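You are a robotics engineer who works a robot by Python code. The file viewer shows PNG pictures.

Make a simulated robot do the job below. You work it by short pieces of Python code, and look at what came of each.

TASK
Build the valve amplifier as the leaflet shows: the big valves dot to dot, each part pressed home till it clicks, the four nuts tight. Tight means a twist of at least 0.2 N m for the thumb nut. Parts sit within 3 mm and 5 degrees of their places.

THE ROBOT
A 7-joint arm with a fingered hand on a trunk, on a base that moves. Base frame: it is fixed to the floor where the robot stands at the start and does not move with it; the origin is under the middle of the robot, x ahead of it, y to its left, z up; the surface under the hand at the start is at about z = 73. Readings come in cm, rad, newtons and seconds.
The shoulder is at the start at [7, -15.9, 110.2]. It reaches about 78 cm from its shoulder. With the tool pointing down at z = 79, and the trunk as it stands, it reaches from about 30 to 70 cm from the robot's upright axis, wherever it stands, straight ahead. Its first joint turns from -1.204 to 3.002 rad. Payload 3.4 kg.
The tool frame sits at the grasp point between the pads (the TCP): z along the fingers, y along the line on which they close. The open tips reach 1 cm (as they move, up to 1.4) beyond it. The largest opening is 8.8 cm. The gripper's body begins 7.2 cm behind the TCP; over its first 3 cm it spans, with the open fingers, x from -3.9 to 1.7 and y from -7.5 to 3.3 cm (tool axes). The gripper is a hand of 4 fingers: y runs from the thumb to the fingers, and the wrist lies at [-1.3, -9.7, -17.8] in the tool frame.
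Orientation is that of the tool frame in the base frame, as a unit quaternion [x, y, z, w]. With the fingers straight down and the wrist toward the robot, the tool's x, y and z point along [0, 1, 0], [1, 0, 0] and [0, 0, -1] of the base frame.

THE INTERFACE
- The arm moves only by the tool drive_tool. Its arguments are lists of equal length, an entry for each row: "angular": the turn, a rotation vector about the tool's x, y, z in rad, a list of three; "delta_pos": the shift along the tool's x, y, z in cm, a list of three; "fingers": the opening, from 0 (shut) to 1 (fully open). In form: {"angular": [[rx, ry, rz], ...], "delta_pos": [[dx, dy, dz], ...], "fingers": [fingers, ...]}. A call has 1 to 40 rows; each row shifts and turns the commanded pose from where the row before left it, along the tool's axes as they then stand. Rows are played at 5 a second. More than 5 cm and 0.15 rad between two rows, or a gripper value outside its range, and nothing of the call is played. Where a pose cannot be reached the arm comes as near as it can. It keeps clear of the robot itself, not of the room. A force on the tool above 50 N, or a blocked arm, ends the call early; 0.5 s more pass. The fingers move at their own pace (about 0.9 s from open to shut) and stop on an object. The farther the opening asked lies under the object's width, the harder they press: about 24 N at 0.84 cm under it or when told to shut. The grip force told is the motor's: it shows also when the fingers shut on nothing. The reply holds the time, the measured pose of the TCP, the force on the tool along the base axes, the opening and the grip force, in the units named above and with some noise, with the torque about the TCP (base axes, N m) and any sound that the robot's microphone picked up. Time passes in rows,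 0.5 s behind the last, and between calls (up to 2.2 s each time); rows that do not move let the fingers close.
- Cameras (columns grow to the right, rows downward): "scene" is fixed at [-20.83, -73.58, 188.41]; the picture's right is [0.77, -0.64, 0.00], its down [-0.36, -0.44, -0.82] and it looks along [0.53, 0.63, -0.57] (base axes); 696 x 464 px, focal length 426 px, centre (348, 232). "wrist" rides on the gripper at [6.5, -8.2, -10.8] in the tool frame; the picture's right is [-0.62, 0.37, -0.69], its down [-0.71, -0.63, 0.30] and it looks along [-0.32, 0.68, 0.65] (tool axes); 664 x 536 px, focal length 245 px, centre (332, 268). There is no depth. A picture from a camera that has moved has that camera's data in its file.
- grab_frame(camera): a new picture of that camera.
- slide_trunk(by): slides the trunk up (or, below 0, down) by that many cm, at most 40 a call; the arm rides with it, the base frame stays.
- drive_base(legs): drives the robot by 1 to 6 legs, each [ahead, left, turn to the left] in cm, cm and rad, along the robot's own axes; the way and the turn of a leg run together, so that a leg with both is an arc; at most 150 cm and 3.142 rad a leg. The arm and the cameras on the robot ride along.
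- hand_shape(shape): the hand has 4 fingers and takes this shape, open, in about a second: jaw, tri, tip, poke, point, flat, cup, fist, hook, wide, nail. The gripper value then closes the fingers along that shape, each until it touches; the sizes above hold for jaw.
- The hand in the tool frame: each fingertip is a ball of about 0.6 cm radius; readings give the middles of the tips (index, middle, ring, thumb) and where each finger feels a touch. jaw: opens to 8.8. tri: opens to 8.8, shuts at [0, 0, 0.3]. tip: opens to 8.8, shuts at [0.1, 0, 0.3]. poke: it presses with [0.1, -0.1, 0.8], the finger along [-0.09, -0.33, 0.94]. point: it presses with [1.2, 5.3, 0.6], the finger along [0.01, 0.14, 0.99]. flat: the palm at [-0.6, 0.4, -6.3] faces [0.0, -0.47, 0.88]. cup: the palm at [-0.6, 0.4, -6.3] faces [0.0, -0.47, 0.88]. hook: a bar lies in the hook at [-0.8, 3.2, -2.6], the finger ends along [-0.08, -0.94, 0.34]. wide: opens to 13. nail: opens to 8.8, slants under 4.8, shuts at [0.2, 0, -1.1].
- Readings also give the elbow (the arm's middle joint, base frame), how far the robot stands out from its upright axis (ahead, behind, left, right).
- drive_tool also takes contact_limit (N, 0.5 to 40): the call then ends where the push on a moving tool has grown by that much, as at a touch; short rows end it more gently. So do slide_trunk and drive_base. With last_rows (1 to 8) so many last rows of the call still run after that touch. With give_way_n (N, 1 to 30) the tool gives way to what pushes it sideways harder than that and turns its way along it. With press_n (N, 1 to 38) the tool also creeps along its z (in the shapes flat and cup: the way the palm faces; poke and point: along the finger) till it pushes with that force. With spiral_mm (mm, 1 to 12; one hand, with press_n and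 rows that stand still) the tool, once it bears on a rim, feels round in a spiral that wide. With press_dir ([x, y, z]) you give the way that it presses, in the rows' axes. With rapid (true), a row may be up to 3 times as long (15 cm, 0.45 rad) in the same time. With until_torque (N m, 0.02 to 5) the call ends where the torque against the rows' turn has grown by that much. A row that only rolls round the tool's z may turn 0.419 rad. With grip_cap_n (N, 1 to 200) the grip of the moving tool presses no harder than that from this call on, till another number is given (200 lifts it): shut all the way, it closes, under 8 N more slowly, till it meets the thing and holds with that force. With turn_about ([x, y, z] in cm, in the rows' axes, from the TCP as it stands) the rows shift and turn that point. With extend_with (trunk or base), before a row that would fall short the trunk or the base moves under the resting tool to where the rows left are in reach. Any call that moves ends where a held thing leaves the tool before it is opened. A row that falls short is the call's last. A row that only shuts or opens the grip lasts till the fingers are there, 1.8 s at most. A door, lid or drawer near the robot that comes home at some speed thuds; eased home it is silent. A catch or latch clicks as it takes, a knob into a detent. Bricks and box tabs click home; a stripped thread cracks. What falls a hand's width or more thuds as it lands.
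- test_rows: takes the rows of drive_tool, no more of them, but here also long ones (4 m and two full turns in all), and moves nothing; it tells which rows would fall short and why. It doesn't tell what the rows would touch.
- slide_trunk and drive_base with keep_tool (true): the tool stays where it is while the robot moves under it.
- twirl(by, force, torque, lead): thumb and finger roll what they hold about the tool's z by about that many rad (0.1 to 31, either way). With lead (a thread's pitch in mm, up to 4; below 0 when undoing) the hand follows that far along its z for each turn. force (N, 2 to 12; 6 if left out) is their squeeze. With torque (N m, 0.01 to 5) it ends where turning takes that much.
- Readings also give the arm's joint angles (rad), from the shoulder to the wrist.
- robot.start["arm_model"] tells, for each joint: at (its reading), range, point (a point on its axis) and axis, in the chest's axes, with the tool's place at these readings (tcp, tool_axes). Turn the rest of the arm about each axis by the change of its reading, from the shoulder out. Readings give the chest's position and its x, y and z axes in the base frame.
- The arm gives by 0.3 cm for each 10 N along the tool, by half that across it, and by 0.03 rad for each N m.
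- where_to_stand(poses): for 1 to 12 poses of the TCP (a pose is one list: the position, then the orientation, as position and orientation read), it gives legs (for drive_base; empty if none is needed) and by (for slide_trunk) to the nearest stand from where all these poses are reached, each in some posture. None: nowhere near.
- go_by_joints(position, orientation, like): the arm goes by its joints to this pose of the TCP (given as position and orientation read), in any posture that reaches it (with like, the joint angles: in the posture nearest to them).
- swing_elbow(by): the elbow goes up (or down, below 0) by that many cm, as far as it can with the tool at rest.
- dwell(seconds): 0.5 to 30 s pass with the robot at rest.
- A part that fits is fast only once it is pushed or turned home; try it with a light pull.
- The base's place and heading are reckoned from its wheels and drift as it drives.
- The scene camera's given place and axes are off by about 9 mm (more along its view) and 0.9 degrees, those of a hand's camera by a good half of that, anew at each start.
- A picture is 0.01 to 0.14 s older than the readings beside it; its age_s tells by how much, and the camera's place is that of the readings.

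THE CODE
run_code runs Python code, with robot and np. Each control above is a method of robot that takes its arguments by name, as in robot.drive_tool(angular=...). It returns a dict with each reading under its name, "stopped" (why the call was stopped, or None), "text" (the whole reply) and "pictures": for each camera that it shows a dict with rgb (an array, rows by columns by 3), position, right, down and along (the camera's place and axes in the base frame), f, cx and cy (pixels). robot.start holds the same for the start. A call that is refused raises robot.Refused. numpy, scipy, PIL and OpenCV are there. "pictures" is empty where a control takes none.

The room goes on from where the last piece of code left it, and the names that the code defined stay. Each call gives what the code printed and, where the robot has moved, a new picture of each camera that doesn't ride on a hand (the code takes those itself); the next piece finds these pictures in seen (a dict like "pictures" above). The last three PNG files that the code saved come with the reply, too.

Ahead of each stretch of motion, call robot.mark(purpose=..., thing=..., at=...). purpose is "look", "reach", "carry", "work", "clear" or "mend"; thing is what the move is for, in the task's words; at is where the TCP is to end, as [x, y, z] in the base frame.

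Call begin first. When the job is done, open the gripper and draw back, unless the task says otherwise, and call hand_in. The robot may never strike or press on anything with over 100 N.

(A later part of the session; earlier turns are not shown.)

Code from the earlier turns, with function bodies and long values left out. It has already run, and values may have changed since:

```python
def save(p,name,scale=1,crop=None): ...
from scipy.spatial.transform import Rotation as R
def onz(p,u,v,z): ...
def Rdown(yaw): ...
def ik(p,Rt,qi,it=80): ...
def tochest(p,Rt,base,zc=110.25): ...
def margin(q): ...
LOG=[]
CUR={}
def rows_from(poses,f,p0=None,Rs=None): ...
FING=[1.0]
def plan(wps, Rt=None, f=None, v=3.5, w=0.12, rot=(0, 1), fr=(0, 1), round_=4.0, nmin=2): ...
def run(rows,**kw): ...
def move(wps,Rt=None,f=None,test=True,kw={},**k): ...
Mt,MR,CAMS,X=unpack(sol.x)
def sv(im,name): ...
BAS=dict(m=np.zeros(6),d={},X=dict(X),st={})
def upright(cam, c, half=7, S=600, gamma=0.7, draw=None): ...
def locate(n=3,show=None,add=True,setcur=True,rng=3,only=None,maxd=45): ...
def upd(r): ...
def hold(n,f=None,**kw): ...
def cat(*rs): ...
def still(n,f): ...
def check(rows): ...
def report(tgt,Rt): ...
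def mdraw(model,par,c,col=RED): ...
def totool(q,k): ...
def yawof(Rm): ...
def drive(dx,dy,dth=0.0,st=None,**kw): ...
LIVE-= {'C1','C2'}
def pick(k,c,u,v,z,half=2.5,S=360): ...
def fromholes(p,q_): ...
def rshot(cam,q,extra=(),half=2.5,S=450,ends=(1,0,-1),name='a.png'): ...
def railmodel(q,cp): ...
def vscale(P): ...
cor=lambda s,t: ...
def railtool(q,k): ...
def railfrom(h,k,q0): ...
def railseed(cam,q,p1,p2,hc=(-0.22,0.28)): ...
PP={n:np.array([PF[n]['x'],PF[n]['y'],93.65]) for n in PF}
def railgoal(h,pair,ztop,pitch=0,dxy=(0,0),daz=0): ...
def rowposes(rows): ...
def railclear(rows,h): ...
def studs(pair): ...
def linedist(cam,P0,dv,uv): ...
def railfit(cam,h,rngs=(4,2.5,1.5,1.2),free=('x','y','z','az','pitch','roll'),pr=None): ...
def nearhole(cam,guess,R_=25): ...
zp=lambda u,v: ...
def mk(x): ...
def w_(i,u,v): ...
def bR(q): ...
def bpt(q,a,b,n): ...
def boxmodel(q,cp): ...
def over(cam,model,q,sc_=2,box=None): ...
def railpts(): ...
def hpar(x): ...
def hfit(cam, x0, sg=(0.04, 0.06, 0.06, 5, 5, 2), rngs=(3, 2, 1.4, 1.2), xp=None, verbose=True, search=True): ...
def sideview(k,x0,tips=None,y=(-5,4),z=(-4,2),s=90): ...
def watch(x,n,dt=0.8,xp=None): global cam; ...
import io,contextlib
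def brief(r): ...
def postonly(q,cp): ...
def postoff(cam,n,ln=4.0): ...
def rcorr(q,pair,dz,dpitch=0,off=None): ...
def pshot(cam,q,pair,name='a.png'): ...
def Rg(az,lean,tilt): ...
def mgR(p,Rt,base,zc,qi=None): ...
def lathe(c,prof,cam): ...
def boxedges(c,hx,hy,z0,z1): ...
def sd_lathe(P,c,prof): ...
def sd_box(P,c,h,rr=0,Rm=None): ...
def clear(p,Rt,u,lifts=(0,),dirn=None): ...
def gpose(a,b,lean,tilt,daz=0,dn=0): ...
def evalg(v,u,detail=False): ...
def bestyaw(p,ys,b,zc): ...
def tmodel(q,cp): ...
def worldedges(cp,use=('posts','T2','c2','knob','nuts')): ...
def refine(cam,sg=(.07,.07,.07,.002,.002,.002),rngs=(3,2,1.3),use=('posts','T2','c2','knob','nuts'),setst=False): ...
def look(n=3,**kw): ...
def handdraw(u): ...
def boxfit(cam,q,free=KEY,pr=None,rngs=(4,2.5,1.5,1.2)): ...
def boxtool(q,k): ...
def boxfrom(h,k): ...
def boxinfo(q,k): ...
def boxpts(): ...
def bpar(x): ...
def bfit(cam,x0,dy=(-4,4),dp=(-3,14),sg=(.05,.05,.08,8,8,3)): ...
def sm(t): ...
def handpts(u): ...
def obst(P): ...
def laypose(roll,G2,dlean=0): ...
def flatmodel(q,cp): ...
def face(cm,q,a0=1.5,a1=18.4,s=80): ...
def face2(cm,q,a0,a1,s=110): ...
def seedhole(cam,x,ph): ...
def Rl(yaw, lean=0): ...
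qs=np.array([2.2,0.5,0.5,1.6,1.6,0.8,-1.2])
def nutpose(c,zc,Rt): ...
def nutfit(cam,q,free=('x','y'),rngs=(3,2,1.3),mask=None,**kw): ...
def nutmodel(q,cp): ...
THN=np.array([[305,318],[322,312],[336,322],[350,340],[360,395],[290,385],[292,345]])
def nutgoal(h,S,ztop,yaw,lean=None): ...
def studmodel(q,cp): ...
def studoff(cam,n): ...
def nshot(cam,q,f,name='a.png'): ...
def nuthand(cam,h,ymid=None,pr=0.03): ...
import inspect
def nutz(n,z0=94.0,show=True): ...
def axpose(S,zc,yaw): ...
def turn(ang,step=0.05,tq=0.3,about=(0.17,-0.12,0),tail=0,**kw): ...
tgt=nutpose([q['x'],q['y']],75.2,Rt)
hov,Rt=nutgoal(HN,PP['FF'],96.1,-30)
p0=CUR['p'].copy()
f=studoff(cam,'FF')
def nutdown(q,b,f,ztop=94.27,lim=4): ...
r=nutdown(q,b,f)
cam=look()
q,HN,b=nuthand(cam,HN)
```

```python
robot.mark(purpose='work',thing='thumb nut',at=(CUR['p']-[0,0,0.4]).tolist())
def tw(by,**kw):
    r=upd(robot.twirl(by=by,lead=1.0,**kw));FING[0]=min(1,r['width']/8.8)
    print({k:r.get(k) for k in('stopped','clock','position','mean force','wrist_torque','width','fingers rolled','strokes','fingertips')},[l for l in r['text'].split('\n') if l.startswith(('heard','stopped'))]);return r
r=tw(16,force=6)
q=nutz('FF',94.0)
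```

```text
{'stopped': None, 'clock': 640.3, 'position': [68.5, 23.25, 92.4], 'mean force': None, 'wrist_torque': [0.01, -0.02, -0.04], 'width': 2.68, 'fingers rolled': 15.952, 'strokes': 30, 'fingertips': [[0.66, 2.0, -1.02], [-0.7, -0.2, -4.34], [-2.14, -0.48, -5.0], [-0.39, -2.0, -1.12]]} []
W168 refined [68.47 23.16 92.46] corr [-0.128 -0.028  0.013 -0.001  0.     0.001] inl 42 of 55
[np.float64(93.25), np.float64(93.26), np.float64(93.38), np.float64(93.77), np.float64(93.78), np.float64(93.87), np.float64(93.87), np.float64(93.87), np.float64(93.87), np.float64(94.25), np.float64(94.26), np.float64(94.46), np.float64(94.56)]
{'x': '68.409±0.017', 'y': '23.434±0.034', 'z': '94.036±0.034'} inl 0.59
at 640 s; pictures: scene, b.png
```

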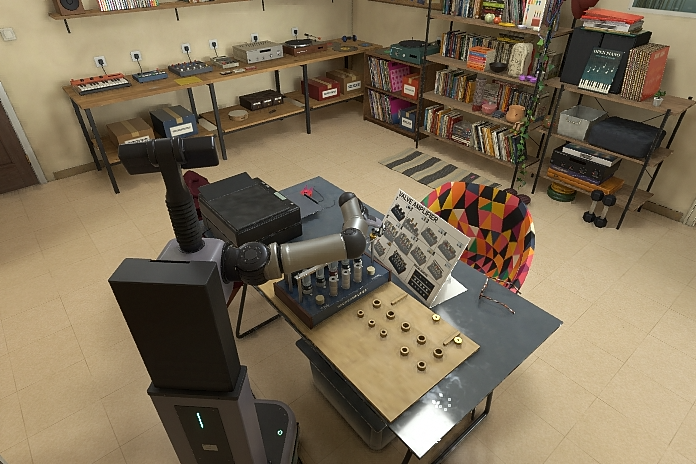

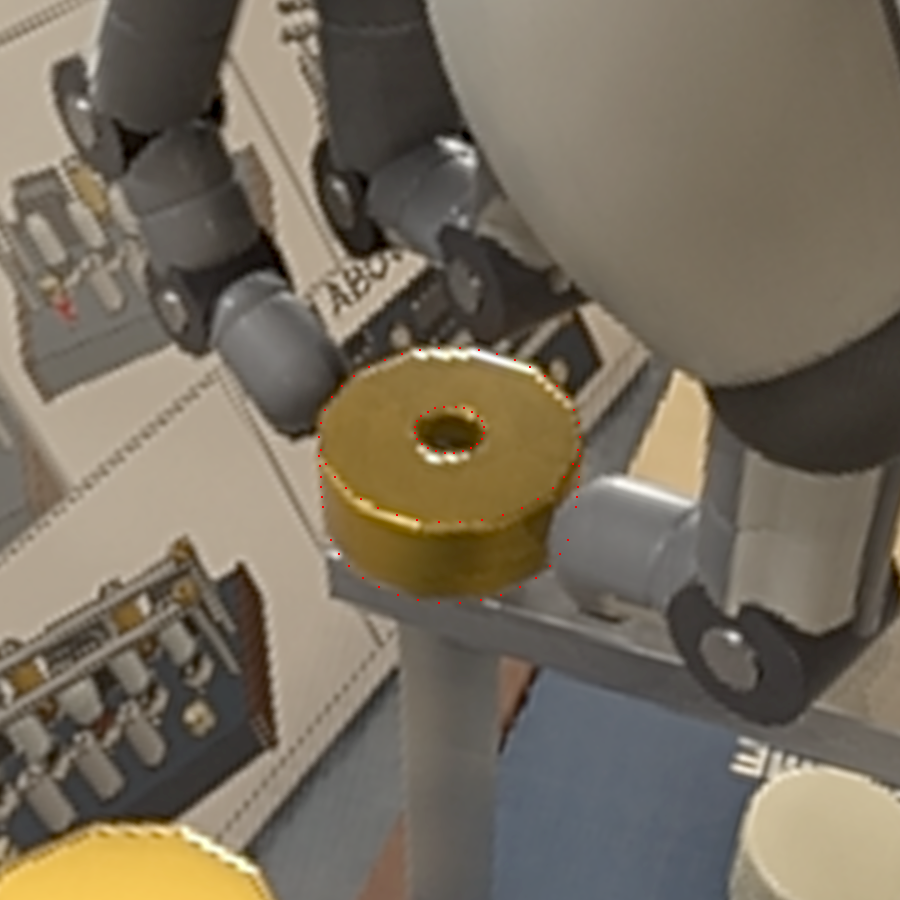

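```python
r=tw(10,force=6,torque=0.05)
q=nutz('FF',93.85)
```

```text
{'stopped': 'the twist at the wrist rose to the torque asked for', 'clock': 651.2, 'position': [68.39, 23.36, 92.43], 'mean force': [0.48, -0.48, 0.05], 'wrist_torque': [0.03, -0.04, -0.03], 'width': 2.84, 'fingers rolled': 2.374, 'strokes': 4, 'fingertips': [[0.2, 2.07, -1.01], [-0.72, -0.36, -4.21], [-2.04, -0.54, -4.89], [0.16, -2.17, -1.07]]} ['stopped: the twist at the wrist rose to the torque asked for']
W169 refined [68.46 23.16 92.43] corr [-0.149 -0.076 -0.026  0.     0.001  0.001] inl 41 of 58
[np.float64(93.24), np.float64(93.37), np.float64(93.37), np.float64(93.77), np.float64(93.78), np.float64(93.89), np.float64(93.89), np.float64(93.89), np.float64(93.89), np.float64(94.24), np.float64(94.29), np.float64(94.34), np.float64(94.62)]
{'x': '68.388±0.018', 'y': '23.478±0.034', 'z': '94.081±0.034'} inl 0.53
at 651 s; pictures: scene, b.png
```

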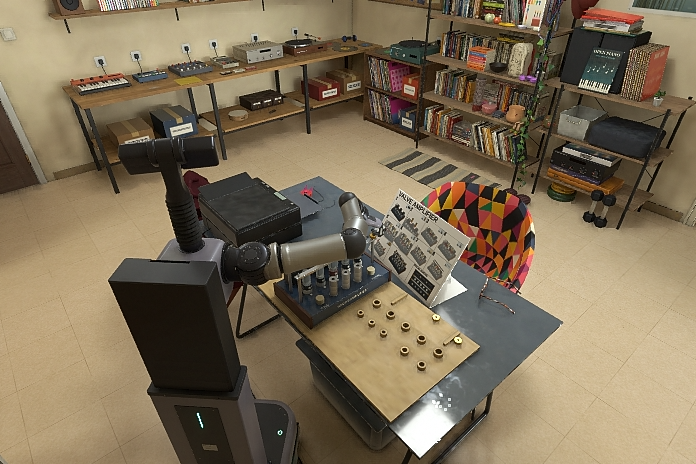

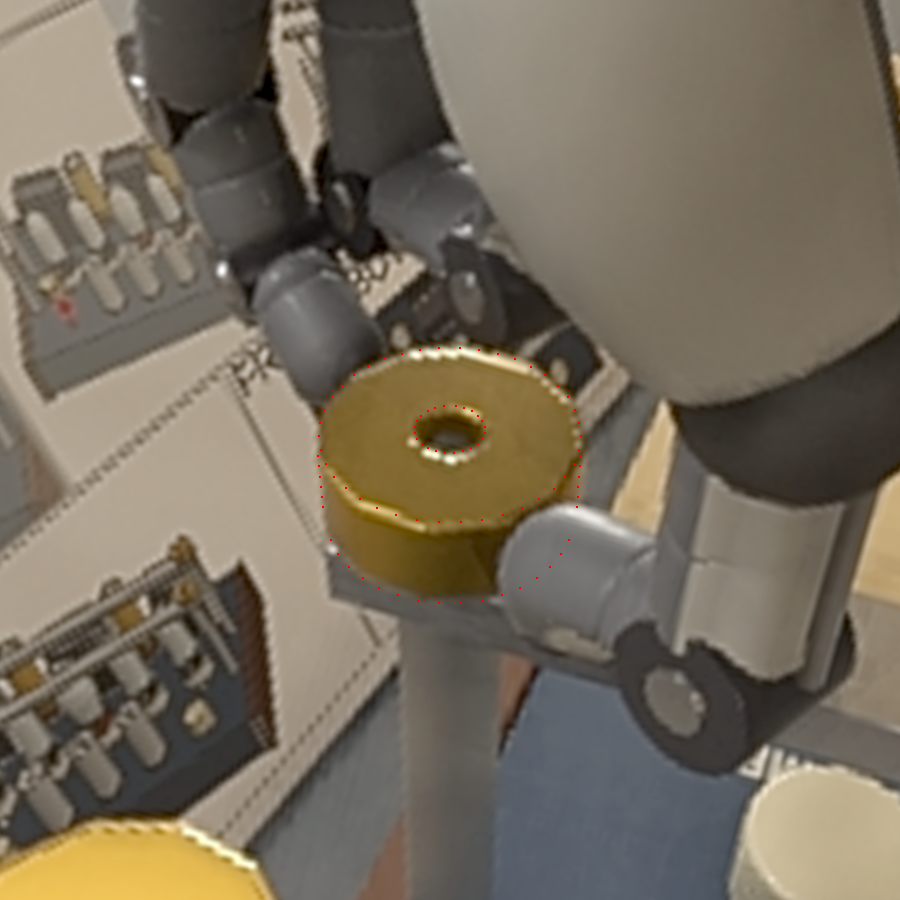

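```python
r=hold(2,0.0,grip_cap_n=200);print(r['fingertips'],r.get('touch'))
r=turn(0.8,0.05,0.28,about=(0.12,-0.06,0))
cam=look();sv(upright(cam,np.r_[PP['FF'][:2],93.6],half=4.5,S=900)[0],'a.png')
```

```text
stopped: None 652.7 [68.46, 23.22, 92.51] F [-0.1, -0.6, 0.3] T [0.01, -0.02, 0.03] w 1.95 g 23.8 ['mean force: [0.1, -0.74, 0.15]', 'touch: [[-0.06, 1.24, -0.6], -, -, [0.15, -1.29, -0.79]]']
[[0.24, 1.66, -1.01], [-0.72, -0.33, -4.67], [-2.08, -0.61, -5.15], [0.2, -1.68, -1.07]] [[-0.06, 1.24, -0.6], None, None, [0.15, -1.29, -0.79]]
stopped: stopped in row 12: the torque grew by the amount asked; the commanded pose is now the measured one 657.8 [68.33, 23.3, 92.58] F [-0.2, 1.2, 0.0] T [-0.05, -0.01, 0.26] w 1.93 g 24.3 ['touch: [[0.03, 1.35, -0.54], -, -, [0.41, -1.28, -0.83]]', 'stopped in row 12: the torque grew by the amount asked; the commanded pose is now the measured one']
yaw -61.0 [[0.27, 1.55, -1.08], [-0.7, -0.23, -4.91], [-2.16, -0.28, -5.54], [0.2, -1.68, -1.07]] [[0.03, 1.35, -0.54], None, None, [0.41, -1.28, -0.83]]
W170 refined [68.34 23.08 92.55] corr [-0.145 -0.091 -0.    -0.001 -0.    -0.002] inl 22 of 32
at 658 s; pictures: scene, a.png
```

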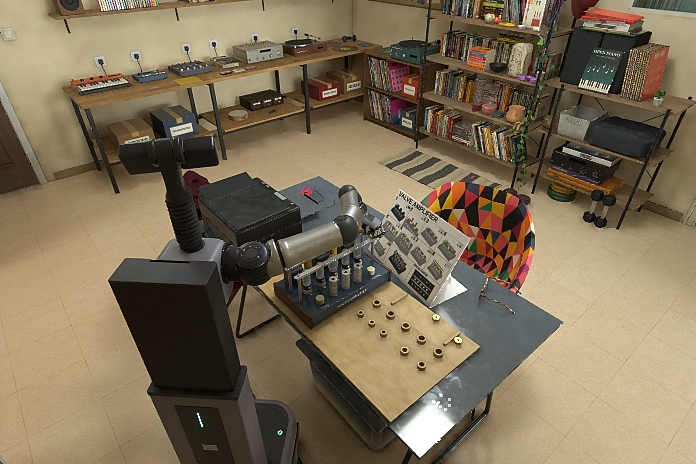

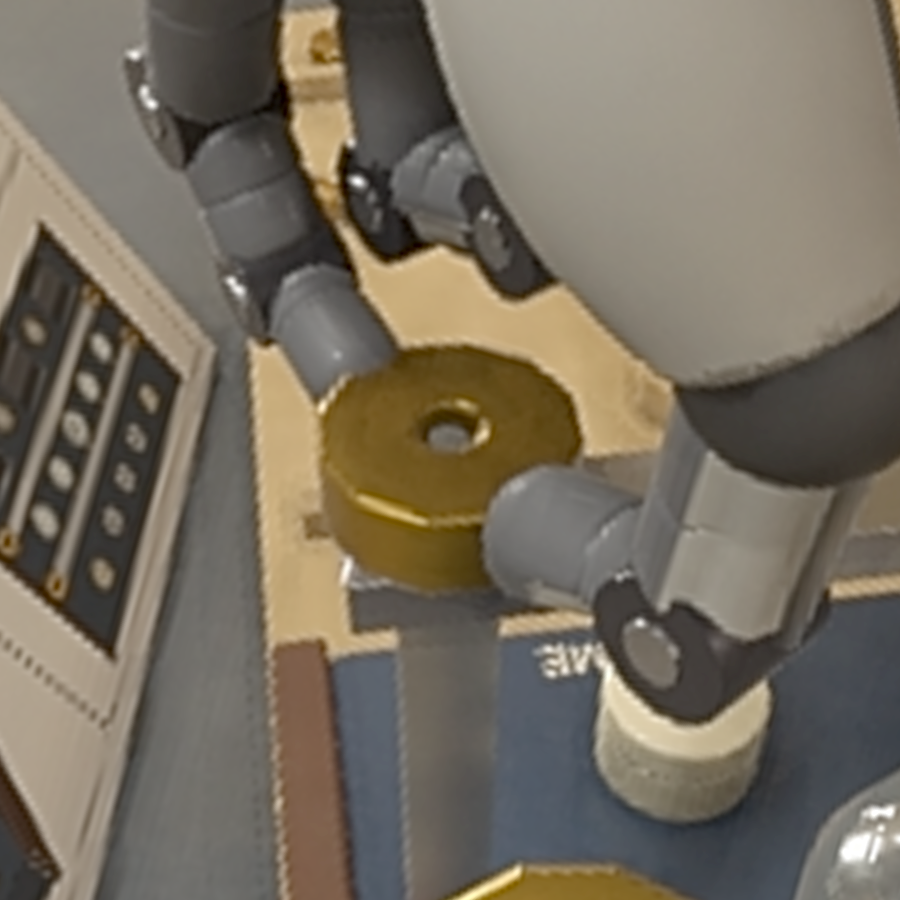

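```python
import itertools,time
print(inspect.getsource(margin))
t0=time.time();res=[]
def prof(base,zc):
    a={y:min(mgR(axpose(PP[n],93.6,y)[0],Rdown(y),base,zc,qs) for n in('NF','NB')) for y in range(40,-161,-20)}
    b={y:min(mgR(nutpose(X[n],75.1,Rdown(y)),Rdown(y),base,zc,qs) for n in('n2','n3')) for y in range(20,-81,-20)}
    return a,b
for base in [(-0.5,10,0.5),(-2,10,0.5),(-2,5,0.4),(-1,0,0.3),(-3,5,0.6),(0,0,0),(-1,10,0.3),(-1,14,0.4)]:
    a,b=prof(base,112)
    print(base,'posts',{k:round(v,2) for k,v in a.items()},'\n      nuts',{k:round(v,2) for k,v in b.items()})
print(time.time()-t0)
print(BAS)
```

```text
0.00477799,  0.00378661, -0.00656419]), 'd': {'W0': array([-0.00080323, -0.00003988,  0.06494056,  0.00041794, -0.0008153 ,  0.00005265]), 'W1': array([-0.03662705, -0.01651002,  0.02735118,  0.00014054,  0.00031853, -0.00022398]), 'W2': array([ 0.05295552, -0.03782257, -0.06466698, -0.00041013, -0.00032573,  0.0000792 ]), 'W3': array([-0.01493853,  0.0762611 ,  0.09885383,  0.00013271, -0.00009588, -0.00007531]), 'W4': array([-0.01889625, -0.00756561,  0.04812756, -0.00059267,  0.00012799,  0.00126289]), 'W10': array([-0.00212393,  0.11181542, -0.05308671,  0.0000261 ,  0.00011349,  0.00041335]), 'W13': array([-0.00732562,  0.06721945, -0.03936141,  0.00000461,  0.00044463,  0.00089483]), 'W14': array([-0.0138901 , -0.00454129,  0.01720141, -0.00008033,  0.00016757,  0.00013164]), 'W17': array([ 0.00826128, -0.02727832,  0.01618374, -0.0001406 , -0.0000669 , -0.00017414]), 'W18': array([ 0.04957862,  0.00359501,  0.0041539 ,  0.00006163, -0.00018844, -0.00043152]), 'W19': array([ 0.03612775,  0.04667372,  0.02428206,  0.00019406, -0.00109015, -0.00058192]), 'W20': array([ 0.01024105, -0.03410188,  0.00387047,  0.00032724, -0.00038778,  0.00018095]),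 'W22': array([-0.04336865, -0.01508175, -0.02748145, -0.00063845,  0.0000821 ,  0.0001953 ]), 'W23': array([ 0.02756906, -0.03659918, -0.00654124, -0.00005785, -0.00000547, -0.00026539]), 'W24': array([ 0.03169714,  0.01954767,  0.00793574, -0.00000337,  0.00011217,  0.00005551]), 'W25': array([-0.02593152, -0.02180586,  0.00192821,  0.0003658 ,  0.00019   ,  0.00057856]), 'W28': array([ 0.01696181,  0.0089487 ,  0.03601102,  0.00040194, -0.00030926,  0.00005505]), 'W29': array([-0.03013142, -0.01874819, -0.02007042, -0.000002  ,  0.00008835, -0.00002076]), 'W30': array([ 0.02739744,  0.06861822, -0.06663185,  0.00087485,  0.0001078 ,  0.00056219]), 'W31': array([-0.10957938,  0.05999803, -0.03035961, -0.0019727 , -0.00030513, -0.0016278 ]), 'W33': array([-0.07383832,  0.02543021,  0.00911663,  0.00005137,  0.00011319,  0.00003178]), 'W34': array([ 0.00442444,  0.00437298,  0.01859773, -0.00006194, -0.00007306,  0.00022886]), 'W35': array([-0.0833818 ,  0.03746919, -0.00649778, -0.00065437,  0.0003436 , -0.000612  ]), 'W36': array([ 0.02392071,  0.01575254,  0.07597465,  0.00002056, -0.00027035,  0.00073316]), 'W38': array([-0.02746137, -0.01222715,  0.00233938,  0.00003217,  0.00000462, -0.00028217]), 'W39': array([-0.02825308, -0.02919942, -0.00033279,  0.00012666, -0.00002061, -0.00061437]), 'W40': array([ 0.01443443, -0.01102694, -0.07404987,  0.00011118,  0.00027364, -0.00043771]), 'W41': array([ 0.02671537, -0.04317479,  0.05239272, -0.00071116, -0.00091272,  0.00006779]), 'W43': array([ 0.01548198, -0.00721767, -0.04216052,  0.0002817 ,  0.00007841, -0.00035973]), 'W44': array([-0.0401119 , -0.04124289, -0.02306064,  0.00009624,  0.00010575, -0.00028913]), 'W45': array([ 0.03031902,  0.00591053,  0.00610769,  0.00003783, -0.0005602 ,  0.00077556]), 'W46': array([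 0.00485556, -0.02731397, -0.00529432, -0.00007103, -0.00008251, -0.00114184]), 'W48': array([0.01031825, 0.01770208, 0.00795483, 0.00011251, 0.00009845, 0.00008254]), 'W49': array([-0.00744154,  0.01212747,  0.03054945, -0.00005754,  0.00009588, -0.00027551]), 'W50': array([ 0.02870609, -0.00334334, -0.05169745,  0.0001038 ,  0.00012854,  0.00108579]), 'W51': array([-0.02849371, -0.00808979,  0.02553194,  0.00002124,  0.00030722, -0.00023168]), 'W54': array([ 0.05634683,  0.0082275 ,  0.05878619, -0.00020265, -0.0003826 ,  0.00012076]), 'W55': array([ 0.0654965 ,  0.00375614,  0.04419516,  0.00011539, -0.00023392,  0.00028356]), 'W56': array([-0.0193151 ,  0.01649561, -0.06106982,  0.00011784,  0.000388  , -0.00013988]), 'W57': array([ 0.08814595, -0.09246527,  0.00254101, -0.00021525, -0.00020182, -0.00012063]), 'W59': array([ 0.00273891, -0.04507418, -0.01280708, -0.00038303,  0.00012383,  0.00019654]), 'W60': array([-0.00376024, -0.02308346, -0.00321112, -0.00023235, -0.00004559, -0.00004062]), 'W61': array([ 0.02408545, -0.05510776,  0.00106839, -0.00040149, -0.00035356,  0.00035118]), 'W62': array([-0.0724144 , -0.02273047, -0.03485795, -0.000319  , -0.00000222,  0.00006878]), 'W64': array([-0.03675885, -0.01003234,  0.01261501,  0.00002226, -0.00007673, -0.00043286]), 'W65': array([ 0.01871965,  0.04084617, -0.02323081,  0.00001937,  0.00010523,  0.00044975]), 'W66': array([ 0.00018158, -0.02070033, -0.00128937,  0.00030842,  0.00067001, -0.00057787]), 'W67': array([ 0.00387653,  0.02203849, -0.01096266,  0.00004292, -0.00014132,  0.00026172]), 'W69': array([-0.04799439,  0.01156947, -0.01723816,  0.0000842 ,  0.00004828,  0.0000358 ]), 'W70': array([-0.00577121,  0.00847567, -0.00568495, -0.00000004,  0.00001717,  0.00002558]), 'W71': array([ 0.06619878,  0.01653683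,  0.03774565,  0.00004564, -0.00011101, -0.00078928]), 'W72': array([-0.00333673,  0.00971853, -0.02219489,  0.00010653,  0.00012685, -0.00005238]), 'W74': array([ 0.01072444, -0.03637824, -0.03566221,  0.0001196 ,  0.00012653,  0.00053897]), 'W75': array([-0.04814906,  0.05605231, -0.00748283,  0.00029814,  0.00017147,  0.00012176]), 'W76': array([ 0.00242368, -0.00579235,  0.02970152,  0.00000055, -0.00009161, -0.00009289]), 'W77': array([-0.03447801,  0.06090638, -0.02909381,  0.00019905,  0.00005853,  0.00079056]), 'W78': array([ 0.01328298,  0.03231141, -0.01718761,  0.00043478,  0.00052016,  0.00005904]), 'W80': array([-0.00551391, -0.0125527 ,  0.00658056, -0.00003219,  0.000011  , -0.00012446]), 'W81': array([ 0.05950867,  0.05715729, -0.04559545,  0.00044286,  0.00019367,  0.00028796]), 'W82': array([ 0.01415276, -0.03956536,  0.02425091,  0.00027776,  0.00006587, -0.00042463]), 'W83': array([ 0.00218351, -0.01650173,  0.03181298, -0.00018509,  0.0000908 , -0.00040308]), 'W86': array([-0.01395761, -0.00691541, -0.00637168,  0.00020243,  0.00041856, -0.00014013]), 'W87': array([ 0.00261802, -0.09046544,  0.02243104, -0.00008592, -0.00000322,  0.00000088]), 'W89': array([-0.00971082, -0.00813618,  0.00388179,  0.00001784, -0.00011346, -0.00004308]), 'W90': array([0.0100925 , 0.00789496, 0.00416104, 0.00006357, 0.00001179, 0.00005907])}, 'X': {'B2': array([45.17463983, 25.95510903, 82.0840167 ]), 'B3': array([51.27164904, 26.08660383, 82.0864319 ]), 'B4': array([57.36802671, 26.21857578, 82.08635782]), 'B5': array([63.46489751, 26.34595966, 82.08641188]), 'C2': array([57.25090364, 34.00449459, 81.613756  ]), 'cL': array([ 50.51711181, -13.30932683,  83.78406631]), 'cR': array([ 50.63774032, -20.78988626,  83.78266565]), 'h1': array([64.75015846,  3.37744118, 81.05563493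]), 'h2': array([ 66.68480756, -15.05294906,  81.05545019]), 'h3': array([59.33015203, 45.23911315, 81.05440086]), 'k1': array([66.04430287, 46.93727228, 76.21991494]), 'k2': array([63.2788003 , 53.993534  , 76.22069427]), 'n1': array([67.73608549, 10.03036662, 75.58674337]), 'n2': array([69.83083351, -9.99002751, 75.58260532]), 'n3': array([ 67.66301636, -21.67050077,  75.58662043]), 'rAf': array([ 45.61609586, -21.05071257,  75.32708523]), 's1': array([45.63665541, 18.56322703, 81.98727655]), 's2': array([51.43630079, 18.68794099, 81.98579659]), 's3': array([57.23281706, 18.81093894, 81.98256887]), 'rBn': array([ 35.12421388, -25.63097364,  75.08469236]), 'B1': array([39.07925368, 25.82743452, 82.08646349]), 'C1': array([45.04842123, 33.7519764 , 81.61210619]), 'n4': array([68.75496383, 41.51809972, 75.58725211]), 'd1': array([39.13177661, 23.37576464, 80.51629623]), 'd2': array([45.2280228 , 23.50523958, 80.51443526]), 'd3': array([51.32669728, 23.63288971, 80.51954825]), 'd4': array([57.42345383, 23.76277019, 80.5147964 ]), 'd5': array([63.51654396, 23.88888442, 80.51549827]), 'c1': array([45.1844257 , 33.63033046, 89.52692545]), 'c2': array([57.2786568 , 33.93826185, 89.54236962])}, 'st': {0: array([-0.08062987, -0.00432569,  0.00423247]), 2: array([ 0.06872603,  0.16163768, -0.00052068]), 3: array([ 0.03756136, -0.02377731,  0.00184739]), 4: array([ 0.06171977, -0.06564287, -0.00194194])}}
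at 658 s; pictures: none, as the robot has not moved
```

```python
for base in [(-0.5,10,0.5),(-2,10,0.5),(-2,5,0.4),(-1,0,0.3),(-3,5,0.6),(0,0,0),(-1,10,0.3),(-1,14,0.4),(-0.5,8,0.83)]:
    a,b=prof(base,112)
    print(base,'posts',{k:round(float(v),2) for k,v in a.items()},'\n      nuts',{k:round(float(v),2) for k,v in b.items()})
print(sorted({tuple(np.round(l['robot x, y, heading'],1)) for l in LOG if 'robot x, y, heading' in l}))
```

```text
(-0.5, 10, 0.5) posts {40: -1.0, 20: -1.0, 0: 0.05, -20: 0.17, -40: 0.31, -60: 0.35, -80: 0.36, -100: 0.38, -120: 0.32, -140: 0.27, -160: 0.25} 
      nuts {20: 0.53, 0: 0.84, -20: 0.96, -40: 0.96, -60: 0.81, -80: 0.34}
(-2, 10, 0.5) posts {40: -1.0, 20: 0.0, 0: 0.08, -20: 0.2, -40: 0.33, -60: 0.36, -80: 0.37, -100: 0.39, -120: 0.31, -140: 0.28, -160: 0.26} 
      nuts {20: -1.0, 0: 0.69, -20: 0.67, -40: 0.83, -60: 0.63, -80: -1.0}
(-2, 5, 0.4) posts {40: 0.19, 20: 0.23, 0: 0.32, -20: 0.25, -40: 0.19, -60: 0.15, -80: 0.13, -100: 0.13, -120: 0.2, -140: 0.26, -160: 0.29} 
      nuts {20: -1.0, 0: 0.64, -20: 0.89, -40: 0.76, -60: 0.39, -80: -1.0}
(-1, 0, 0.3) posts {40: 0.26, 20: 0.2, 0: 0.11, -20: 0.03, -40: 0.0, -60: -1.0, -80: -1.0, -100: -1.0, -120: -1.0, -140: -1.0, -160: 0.01} 
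      nuts {20: -1.0, 0: 0.83, -20: 0.82, -40: 0.66, -60: -1.0, -80: -1.0}
(-3, 5, 0.6) posts {40: 0.08, 20: 0.12, 0: 0.2, -20: 0.33, -40: 0.39, -60: 0.36, -80: 0.35, -100: 0.34, -120: 0.29, -140: 0.26, -160: 0.26} 
      nuts {20: 0.58, 0: 0.85, -20: 0.95, -40: 0.88, -60: 0.63, -80: -1.0}
(0, 0, 0) posts {40: 0.03, 20: 0.0, 0: -1.0, -20: -1.0, -40: -1.0, -60: -1.0, -80: -1.0, -100: -1.0, -120: -1.0, -140: -1.0, -160: -1.0} 
      nuts {20: -1.0, 0: 0.3, -20: -1.0, -40: -1.0, -60: -1.0, -80: -1.0}
(-1, 10, 0.3) posts {40: 0.08, 20: 0.11, 0: 0.19, -20: 0.27, -40: 0.21, -60: 0.18, -80: 0.16, -100: 0.16, -120: 0.24, -140: 0.29, -160: 0.27} 
      nuts {20: -1.0, 0: 0.38, -20: 0.72, -40: 0.73, -60: 0.37, -80: -1.0}
(-1, 14, 0.4) posts {40: -1.0, 20: -1.0, 0: -1.0, -20: 0.11, -40: 0.24, -60: 0.36, -80: 0.36, -100: 0.38, -120: 0.33, -140: 0.28, -160: 0.27} 
      nuts {20: -1.0, 0: 0.49, -20: 0.38, -40: 0.72, -60: 0.55, -80: -1.0}
(-0.5, 8, 0.83) posts {40: -1.0, 20: -1.0, 0: -1.0, -20: 0.02, -40: 0.15, -60: 0.28, -80: 0.4, -100: 0.4, -120: 0.27, -140: 0.25, -160: 0.25} 
      nuts {20: 0.17, 0: 0.18, -20: 0.7, -40: 0.68, -60: 0.3, -80: 0.77}
[(np.float64(-0.4), np.float64(21.2), np.float64(0.8)), (np.float64(0.1), np.float64(15.9), np.float64(0.4)), (np.float64(4.9), np.float64(12.5), np.float64(0.4)), (np.float64(5.6), np.float64(26.1), np.float64(0.4))]
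at 658 s; pictures: none, as the robot has not moved
```

```python
def P7(p,Rt): return list(map(float,p))+list(map(float,R.from_matrix(Rt).as_quat()))
poses=[P7(*axpose(PP[n],93.6,y)) for n in('NF','NB') for y in(-25,-70)]+[P7(nutpose(X[n],75.1,Rdown(-25)),Rdown(-25)) for n in('n2','n3')]
print(robot.where_to_stand(poses=poses)['text'])
for base,zc in [((-3,5,0.6),112),((-3,5,0.6),116),((-4,5,0.6),112),((-4,3,0.6),112),((-4,6,0.55),112),((-5,4,0.65),112),((-5,4,0.65),116)]:
    a,b=prof(base,zc)
    print(base,zc,'posts',{k:round(float(v),2) for k,v in a.items() if -100<=k<=0},'\n      nuts',{k:round(float(v),2) for k,v in b.items()})
qq,e=ik(*tochest(*axpose(PP['NF'],93.6,-30),(-3,5,0.6),112),qs,70);print(np.round(qq,2))
qq,e=ik(*tochest(*axpose(PP['NB'],93.6,-30),(-3,5,0.6),112),qs,70);print(np.round(qq,2))
print([j['range'] for j in robot.start['arm_model']['joints']] if isinstance(robot.start['arm_model'],dict) and 'joints' in robot.start['arm_model'] else robot.start['arm_model'])
```

```text
legs: [[-7.5, -15.0, 0.0]]
by: 0.0
(-3, 5, 0.6) 112 posts {0: 0.2, -20: 0.33, -40: 0.39, -60: 0.36, -80: 0.35, -100: 0.34} 
      nuts {20: 0.58, 0: 0.85, -20: 0.95, -40: 0.88, -60: 0.63, -80: -1.0}
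(-3, 5, 0.6) 116 posts {0: 0.23, -20: 0.35, -40: 0.36, -60: 0.33, -80: 0.33, -100: 0.36} 
      nuts {20: -1.0, 0: 0.66, -20: 0.78, -40: 0.69, -60: 0.16, -80: -1.0}
(-4, 5, 0.6) 112 posts {0: 0.22, -20: 0.35, -40: 0.4, -60: 0.36, -80: 0.35, -100: 0.33} 
      nuts {20: 0.4, 0: 0.76, -20: 0.85, -40: 0.78, -60: 0.45, -80: -1.0}
(-4, 3, 0.6) 112 posts {0: 0.29, -20: 0.4, -40: 0.35, -60: 0.32, -80: 0.3, -100: 0.28} 
      nuts {20: 0.57, 0: 0.62, -20: 0.89, -40: 0.78, -60: 0.43, -80: -1.0}
(-4, 6, 0.55) 112 posts {0: 0.22, -20: 0.35, -40: 0.37, -60: 0.34, -80: 0.32, -100: 0.33} 
      nuts {20: 0.16, 0: 0.4, -20: 0.76, -40: 0.72, -60: 0.32, -80: -1.0}
(-5, 4, 0.65) 112 posts {0: 0.24, -20: 0.37, -40: 0.43, -60: 0.4, -80: 0.39, -100: 0.32} 
      nuts {20: 0.23, 0: 0.71, -20: 0.79, -40: 0.71, -60: 0.27, -80: -1.0}
(-5, 4, 0.65) 116 posts {0: 0.26, -20: 0.39, -40: 0.41, -60: 0.38, -80: 0.38, -100: 0.38} 
      nuts {20: -1.0, 0: 0.43, -20: 0.62, -40: 0.45, -60: -1.0, -80: -1.0}
[ 2.39  0.14  0.73  2.11  1.79  1.27 -0.47]
[ 2.29  0.01  0.8   1.86  1.85  1.33 -0.55]
{'at': [2.57646, 0.37141, 1.09676, 1.8579, 1.81898, 1.16623, -1.78669], 'range': [[-1.15192, 2.96706], [-0.40143, 2.56563], [-2.56563, 2.56563], [0.03491, 2.51327], [-2.86234, 2.86234], [-2.00713, 2.00713], [-3.00197, 3.00197]], 'point': [[6.95, -9.14, 0.04], [6.95, -15.8, 0.04], [11.14, -18.84, 6.65], [22.49, -23.57, 22.15], [28.0, -15.49, 22.49], [35.84, 2.35, 18.59], [39.15, 2.35, 14.2]], 'axis': [[0.0, -1.0, 0.0007], [0.8448, -0.0004, -0.5351], [0.4986, -0.3624, 0.7874], [-0.663, 0.4258, 0.6158], [0.3944, 0.8978, -0.1961], [-0.7797, 0.214, -0.5884], [0.6023, -0.0005, -0.7983]], 'slides': [False, False, False, False, False, False, False], 'tcp': [45.54, 3.6, 0.82], 'tool_axes': [[0.0001, 1.0, -0.0006], [1.0, -0.0001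, 0.0006], [0.0006, -0.0006, -1.0]]}
at 658 s; pictures: scene
```

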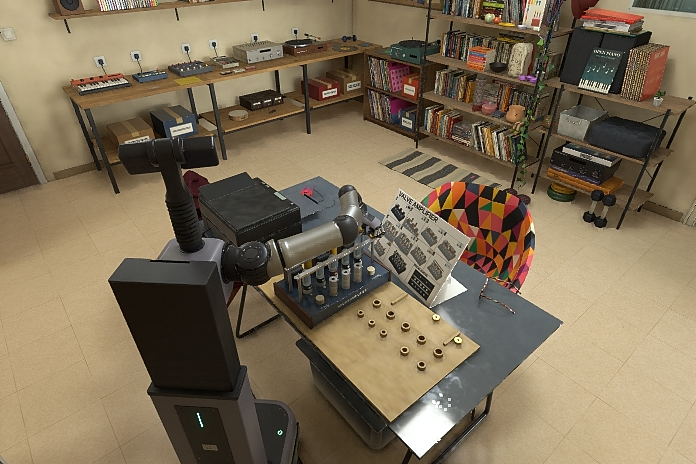

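```python
p0=CUR['p'].copy()
robot.mark(purpose='clear',thing='thumb nut',at=(p0+[0,0,4]).tolist())
FING[0]=0.42
rows=cat(still(1,0.42),plan([p0+[0,0,4]],None,0.42,v=2.5));check(rows);r=run(rows)
cam=look();save(cam,'a.png',1.5)
Rt=Rdown(-22);tgt=nutpose(X['n2'],75.1,Rt)
robot.mark(purpose='reach',thing='thumb nut',at=tgt.tolist())
r=drive(-3.5+0.44,5-21.22,0.6-0.83,st=5)
print(CUR['p'],yawof(CUR['R']))
with contextlib.redirect_stdout(io.StringIO()): cam=locate(n=3,add=False,only=['c2'])
save(cam,'b.png',1.5)
```

```text
stopped: None 659.8 [68.41, 23.2, 96.66] F [-1.1, -0.4, 0.6] T [-0.01, -0.01, 0.0] w 3.74 g 0.1 []
W171 refined [68.27 22.97 96.65] corr [-0.131 -0.075  0.006 -0.001  0.    -0.001] inl 34 of 44
stopped: None 661.8 [61.92, -8.43, 96.62] F [0.1, 0.3, -0.4] T [0.01, 0.01, 0.01] w 3.74 g 0.1 []
[-5.08, 5.55, 0.598] [-5.03, 5.65, 111.75]
[61.93619775 -8.51874656 96.62      ] -75.04953351691583
at 662 s; pictures: scene, a.png, b.png
```

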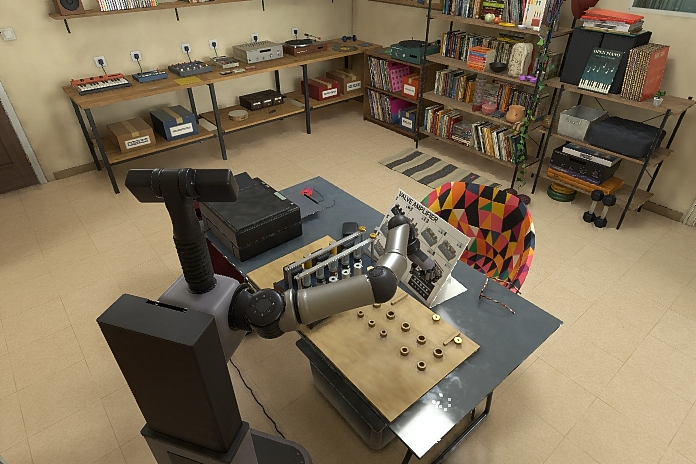

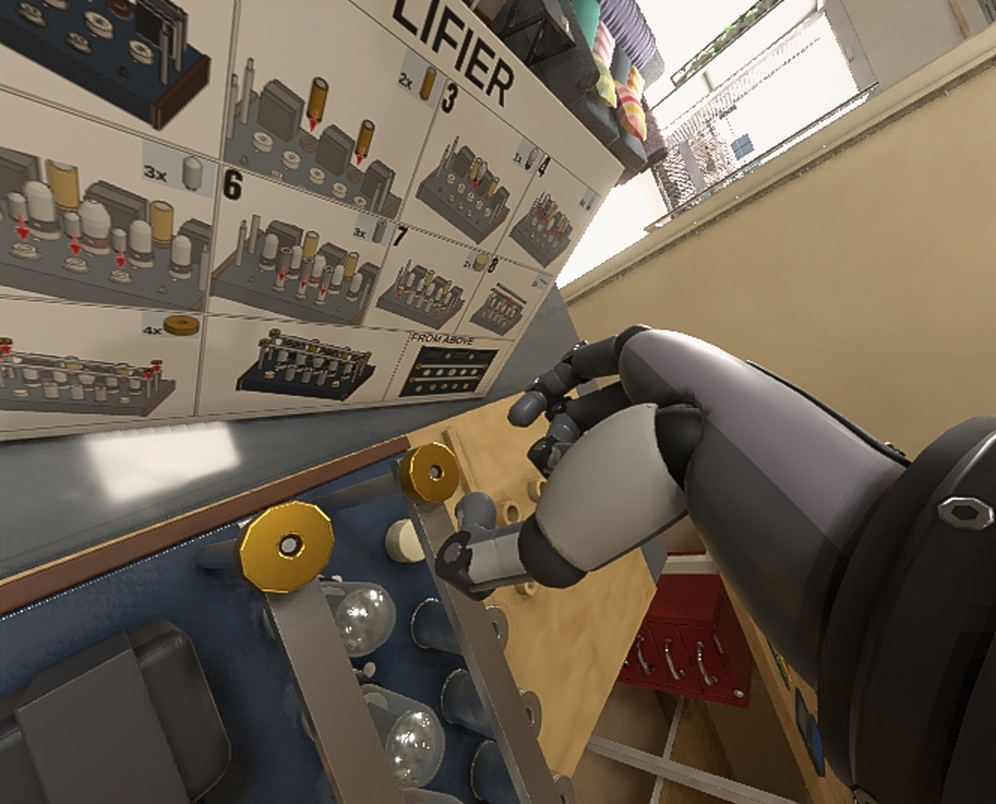

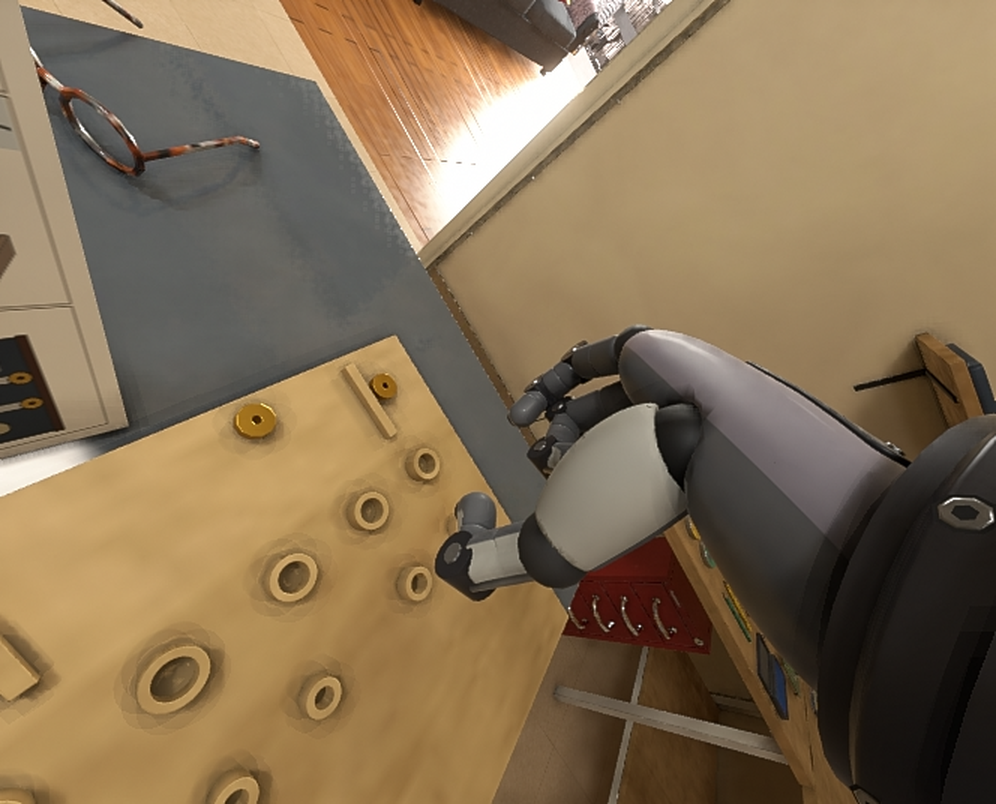

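```python
B5=(-5.08,5.55,0.598)
a,b=prof(B5,112);print('posts',{k:round(float(v),2) for k,v in a.items() if -100<=k<=0},'\n      nuts',{k:round(float(v),2) for k,v in b.items()})
NQ2={}
for n in('n2','n3'):
    NQ2[n]=nutfit(cam,dict(x=X[n][0],y=X[n][1],z=75.58,tx=0,ty=0,h=1.1),rngs=(8,5,3,2,1.3),mask=THN);print(n,np.round([NQ2[n]['x']-X[n][0],NQ2[n]['y']-X[n][1]],2))
sv(upright(cam,np.r_[68.5,-16,75.5],half=10,S=900,draw=mdraw(nutmodel,NQ2['n2'],cam)+mdraw(nutmodel,NQ2['n3'],cam))[0],'b.png')
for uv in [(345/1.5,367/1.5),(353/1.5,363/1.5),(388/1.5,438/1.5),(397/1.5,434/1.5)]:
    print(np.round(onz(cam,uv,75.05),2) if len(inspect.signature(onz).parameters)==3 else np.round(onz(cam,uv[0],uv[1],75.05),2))
```

```text
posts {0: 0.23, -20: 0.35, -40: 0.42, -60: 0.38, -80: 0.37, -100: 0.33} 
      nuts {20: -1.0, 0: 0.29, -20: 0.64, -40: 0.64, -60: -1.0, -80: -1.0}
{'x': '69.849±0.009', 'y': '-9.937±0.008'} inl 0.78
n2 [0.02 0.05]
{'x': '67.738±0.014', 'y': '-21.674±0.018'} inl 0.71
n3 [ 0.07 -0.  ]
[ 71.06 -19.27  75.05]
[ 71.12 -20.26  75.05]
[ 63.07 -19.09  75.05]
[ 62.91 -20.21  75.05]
at 662 s; pictures: b.png
```

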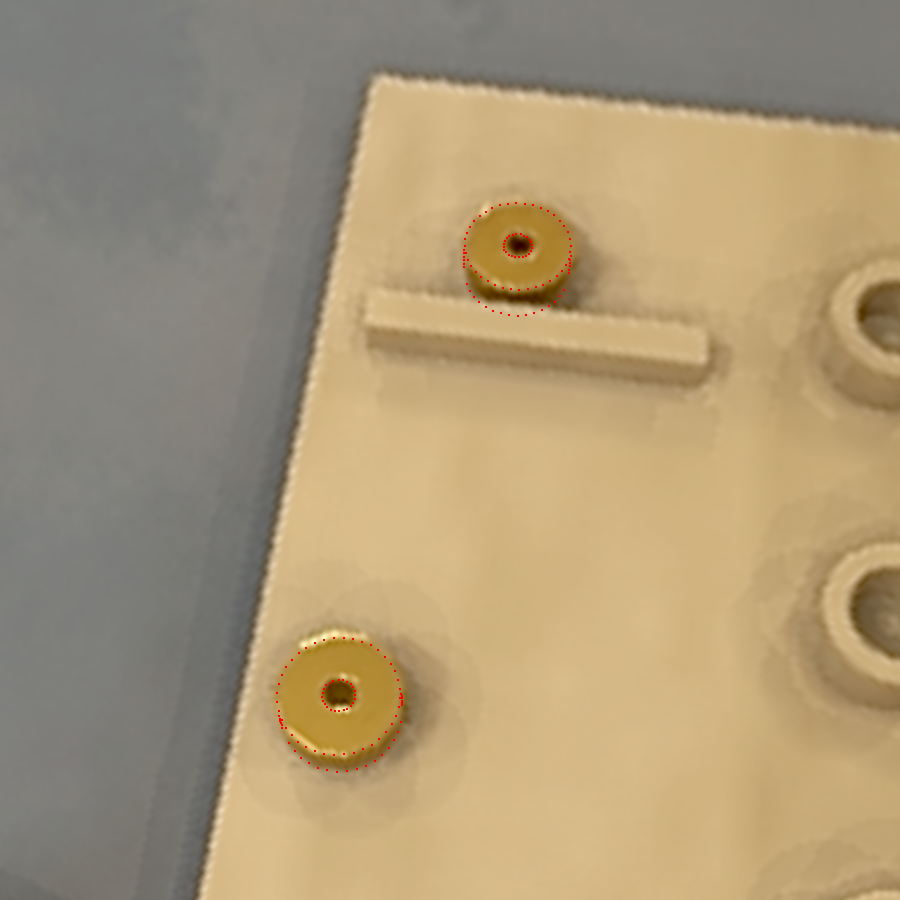

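```python
for y in(5,0,-5,-10,-20):
    print(y,[round(mgR(nutpose(X[n],75.1,Rdown(y)),Rdown(y),B5,112,qs),2) for n in('n2','n3')])
Rt=Rdown(-25);c=[NQ2['n2']['x'],NQ2['n2']['y']];tgt=nutpose(c,75.1,Rt);hov=tgt+[0,0,3.0]
robot.mark(purpose='reach',thing='thumb nut',at=tgt.tolist())
r=move([hov+[-0.5,0,6],hov],Rt,0.42,v=3.0,w=0.12,rot=(0,0.75),round_=6)
with contextlib.redirect_stdout(io.StringIO()): cam=locate(n=3,add=False,only=['c2'])
q=nutfit(cam,dict(x=c[0],y=c[1],z=75.58,tx=0,ty=0,h=1.1),mask=THN,rngs=(5,3,2,1.3));report(hov,Rt)
sv(upright(cam,np.r_[c,75.5],half=4.5,S=800,draw=mdraw(nutmodel,q,cam))[0],'b.png')
```

```text
5 [np.float64(0.7), np.float64(0.53)]
0 [np.float64(0.29), np.float64(0.6)]
-5 [np.float64(0.53), np.float64(0.66)]
-10 [np.float64(0.74), np.float64(0.7)]
-20 [np.float64(0.77), np.float64(0.64)]
stopped: None 665.2 [69.92, -9.93, 76.98] F [-0.2, 0.4, -0.8] T [0.0, 0.01, 0.01] w 3.74 g 0.1 []
   rows 13 err [0.06 0.14 0.03] rot err [-0.004 -0.    -0.002]
{'x': '69.951±0.007', 'y': '-9.943±0.008'} inl 0.61
   err [ 0.07  0.06 -0.01] rot err [-0.004 -0.001 -0.001]
at 665 s; pictures: scene, b.png
```

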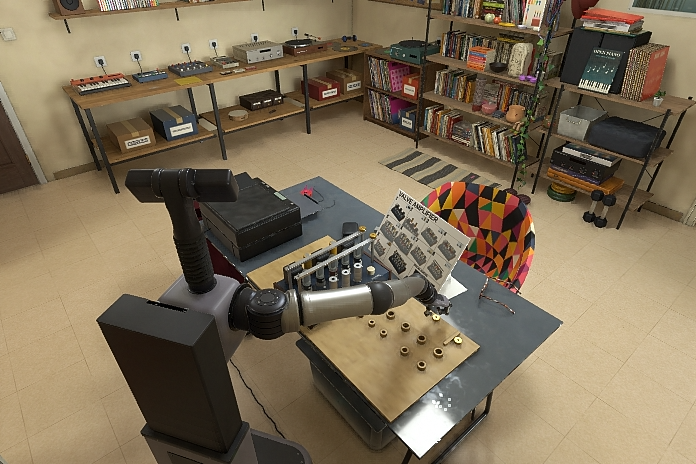

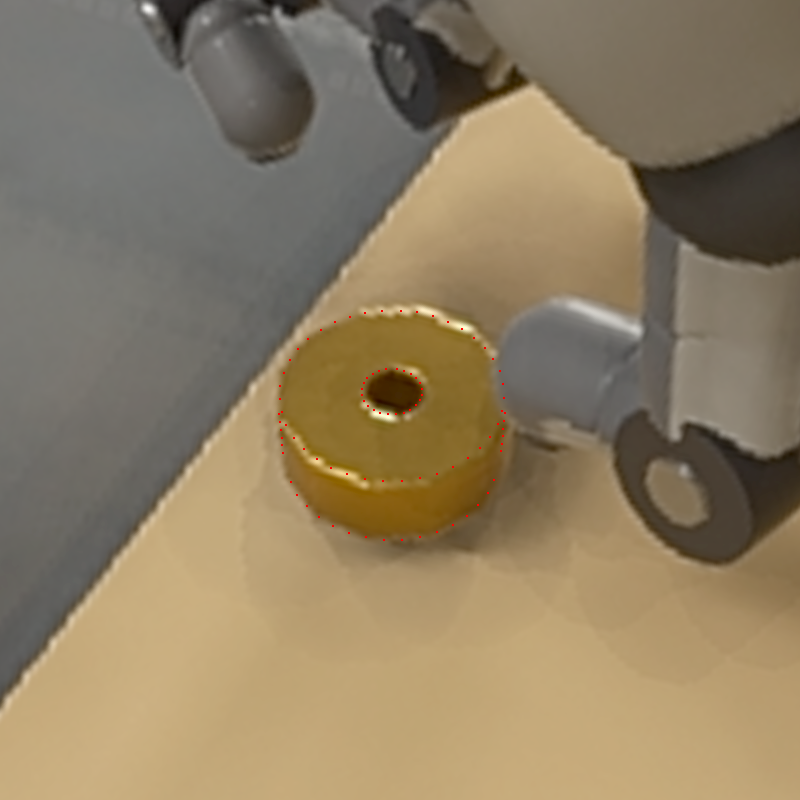

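```python
tgt=nutpose([q['x'],q['y']],75.12,Rt)
r=move([tgt],Rt,0.42,v=1.0,nmin=4)
r=hold(1,0.0,grip_cap_n=6);print(r['fingertips'],r.get('touch'))
LIVE.discard('n2')
with contextlib.redirect_stdout(io.StringIO()): cam=locate(n=3,add=False,only=['c2'])
q=nutfit(cam,dict(q),mask=THN);HN=totool(q,cam['key']);print(HN[0])
sv(upright(cam,np.r_[c,75.5],half=4.5,S=800,draw=mdraw(nutmodel,q,cam))[0],'b.png')
hov,Rt2=nutgoal(HN,PP['NB'],96.3,-25)
p0=CUR['p'].copy()
wps=[p0+[0,0,3],p0+[-8,6,16],[38,17,97.5],hov+[0.3,-2,1.2],hov]
rows=plan(wps,Rt2,0.0,v=3.5,w=0.12,rot=(0.2,0.85),round_=8);print(len(rows['fingers']),robot.test_rows(**rows)['text'])
```

```text
stopped: None 666.8 [69.91, -9.98, 73.92] F [0.4, 0.7, 0.2] T [0.01, -0.02, 0.0] w 3.74 g 0.0 []
   rows 6 err [-0.05  0.09 -0.05] rot err [ 0.009  0.001 -0.   ]
stopped: None 668.5 [69.89, -9.98, 73.9] F [-0.4, -0.4, 0.2] T [0.01, 0.0, -0.01] w 2.06 g 6.4 ['mean force: [0.1, -0.06, 0.08]', 'touch: [[0.06, 1.2, -1.04], -, -, [0.32, -1.35, -1.14]]']
[[0.16, 1.47, -0.94], [-0.7, -0.31, -4.49], [-2.13, -0.66, -5.06], [0.1, -1.93, -1.04]] [[0.06, 1.2, -1.04], None, None, [0.32, -1.35, -1.14]]
{'x': '69.869±0.008', 'y': '-9.904±0.008'} inl 0.52
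[ 0.24100188 -0.10805745 -1.60544585]
22 every row is in reach
fingertips at the last pose, as now bent (base frame): [[35.5, 28.1, 95.4], [33.4, 28.0, 99.0], [32.6, 26.8, 99.5], [32.3, 29.5, 95.5]]
at 670 s; pictures: scene, b.png
```

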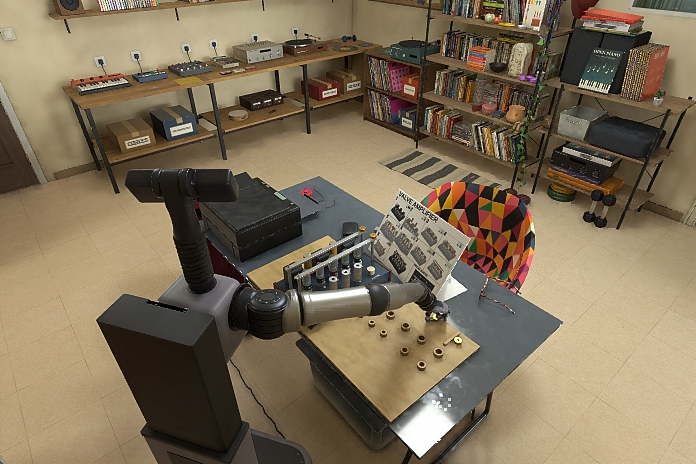

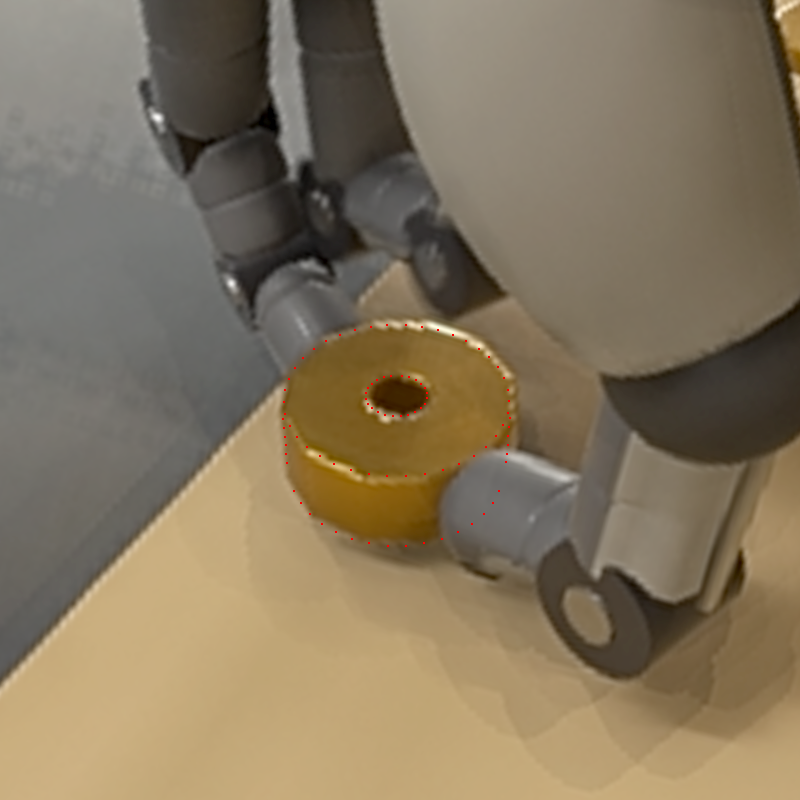

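```python
Rt=Rt2
robot.mark(purpose='carry',thing='thumb nut',at=(hov-[0,0,2]).tolist())
r=run(rows);print(r['joint angles'],r['elbow'])
with contextlib.redirect_stdout(io.StringIO()): cam=locate(n=3,add=False,only=['c2'])
cam=refine(cam,sg=(.4,.4,.07,.002,.002,.01),rngs=(5,3,2,1.3),setst=True)
save(cam,'b.png',1.5)
q,HN,b=nuthand(cam,HN); f=studoff(cam,'NB'); nshot(cam,q,f);report(hov,Rt)
```

```text
stopped: None 675.4 [33.97, 28.49, 94.43] F [0.5, 0.0, -0.5] T [-0.03, 0.05, -0.03] w 2.02 g 2.7 ['touch: [[0.16, 1.21, -1.06], -, -, [0.3, -1.42, -1.09]]']
[2.019, 0.309, 1.133, 1.892, 1.513, 1.693, -0.637] [33.64, 5.51, 122.41]
W175 refined [33.91 28.37 94.41] corr [-0.119 -0.092 -0.038 -0.001  0.001  0.001] inl 83 of 104
stance [-0.04562681 -0.14366826 -0.00107858]
nut top in tool [ 0.26 -0.08 -1.51] tilt [-0.046  0.046] bottom [34.01 28.57 94.56]
NB stud seen at [34.019 28.712] off [-0.004 -0.002]
   err [-0.11 -0.1  -0.29] rot err [-0.007  0.002 -0.   ]
at 675 s; pictures: scene, b.png, a.png
```

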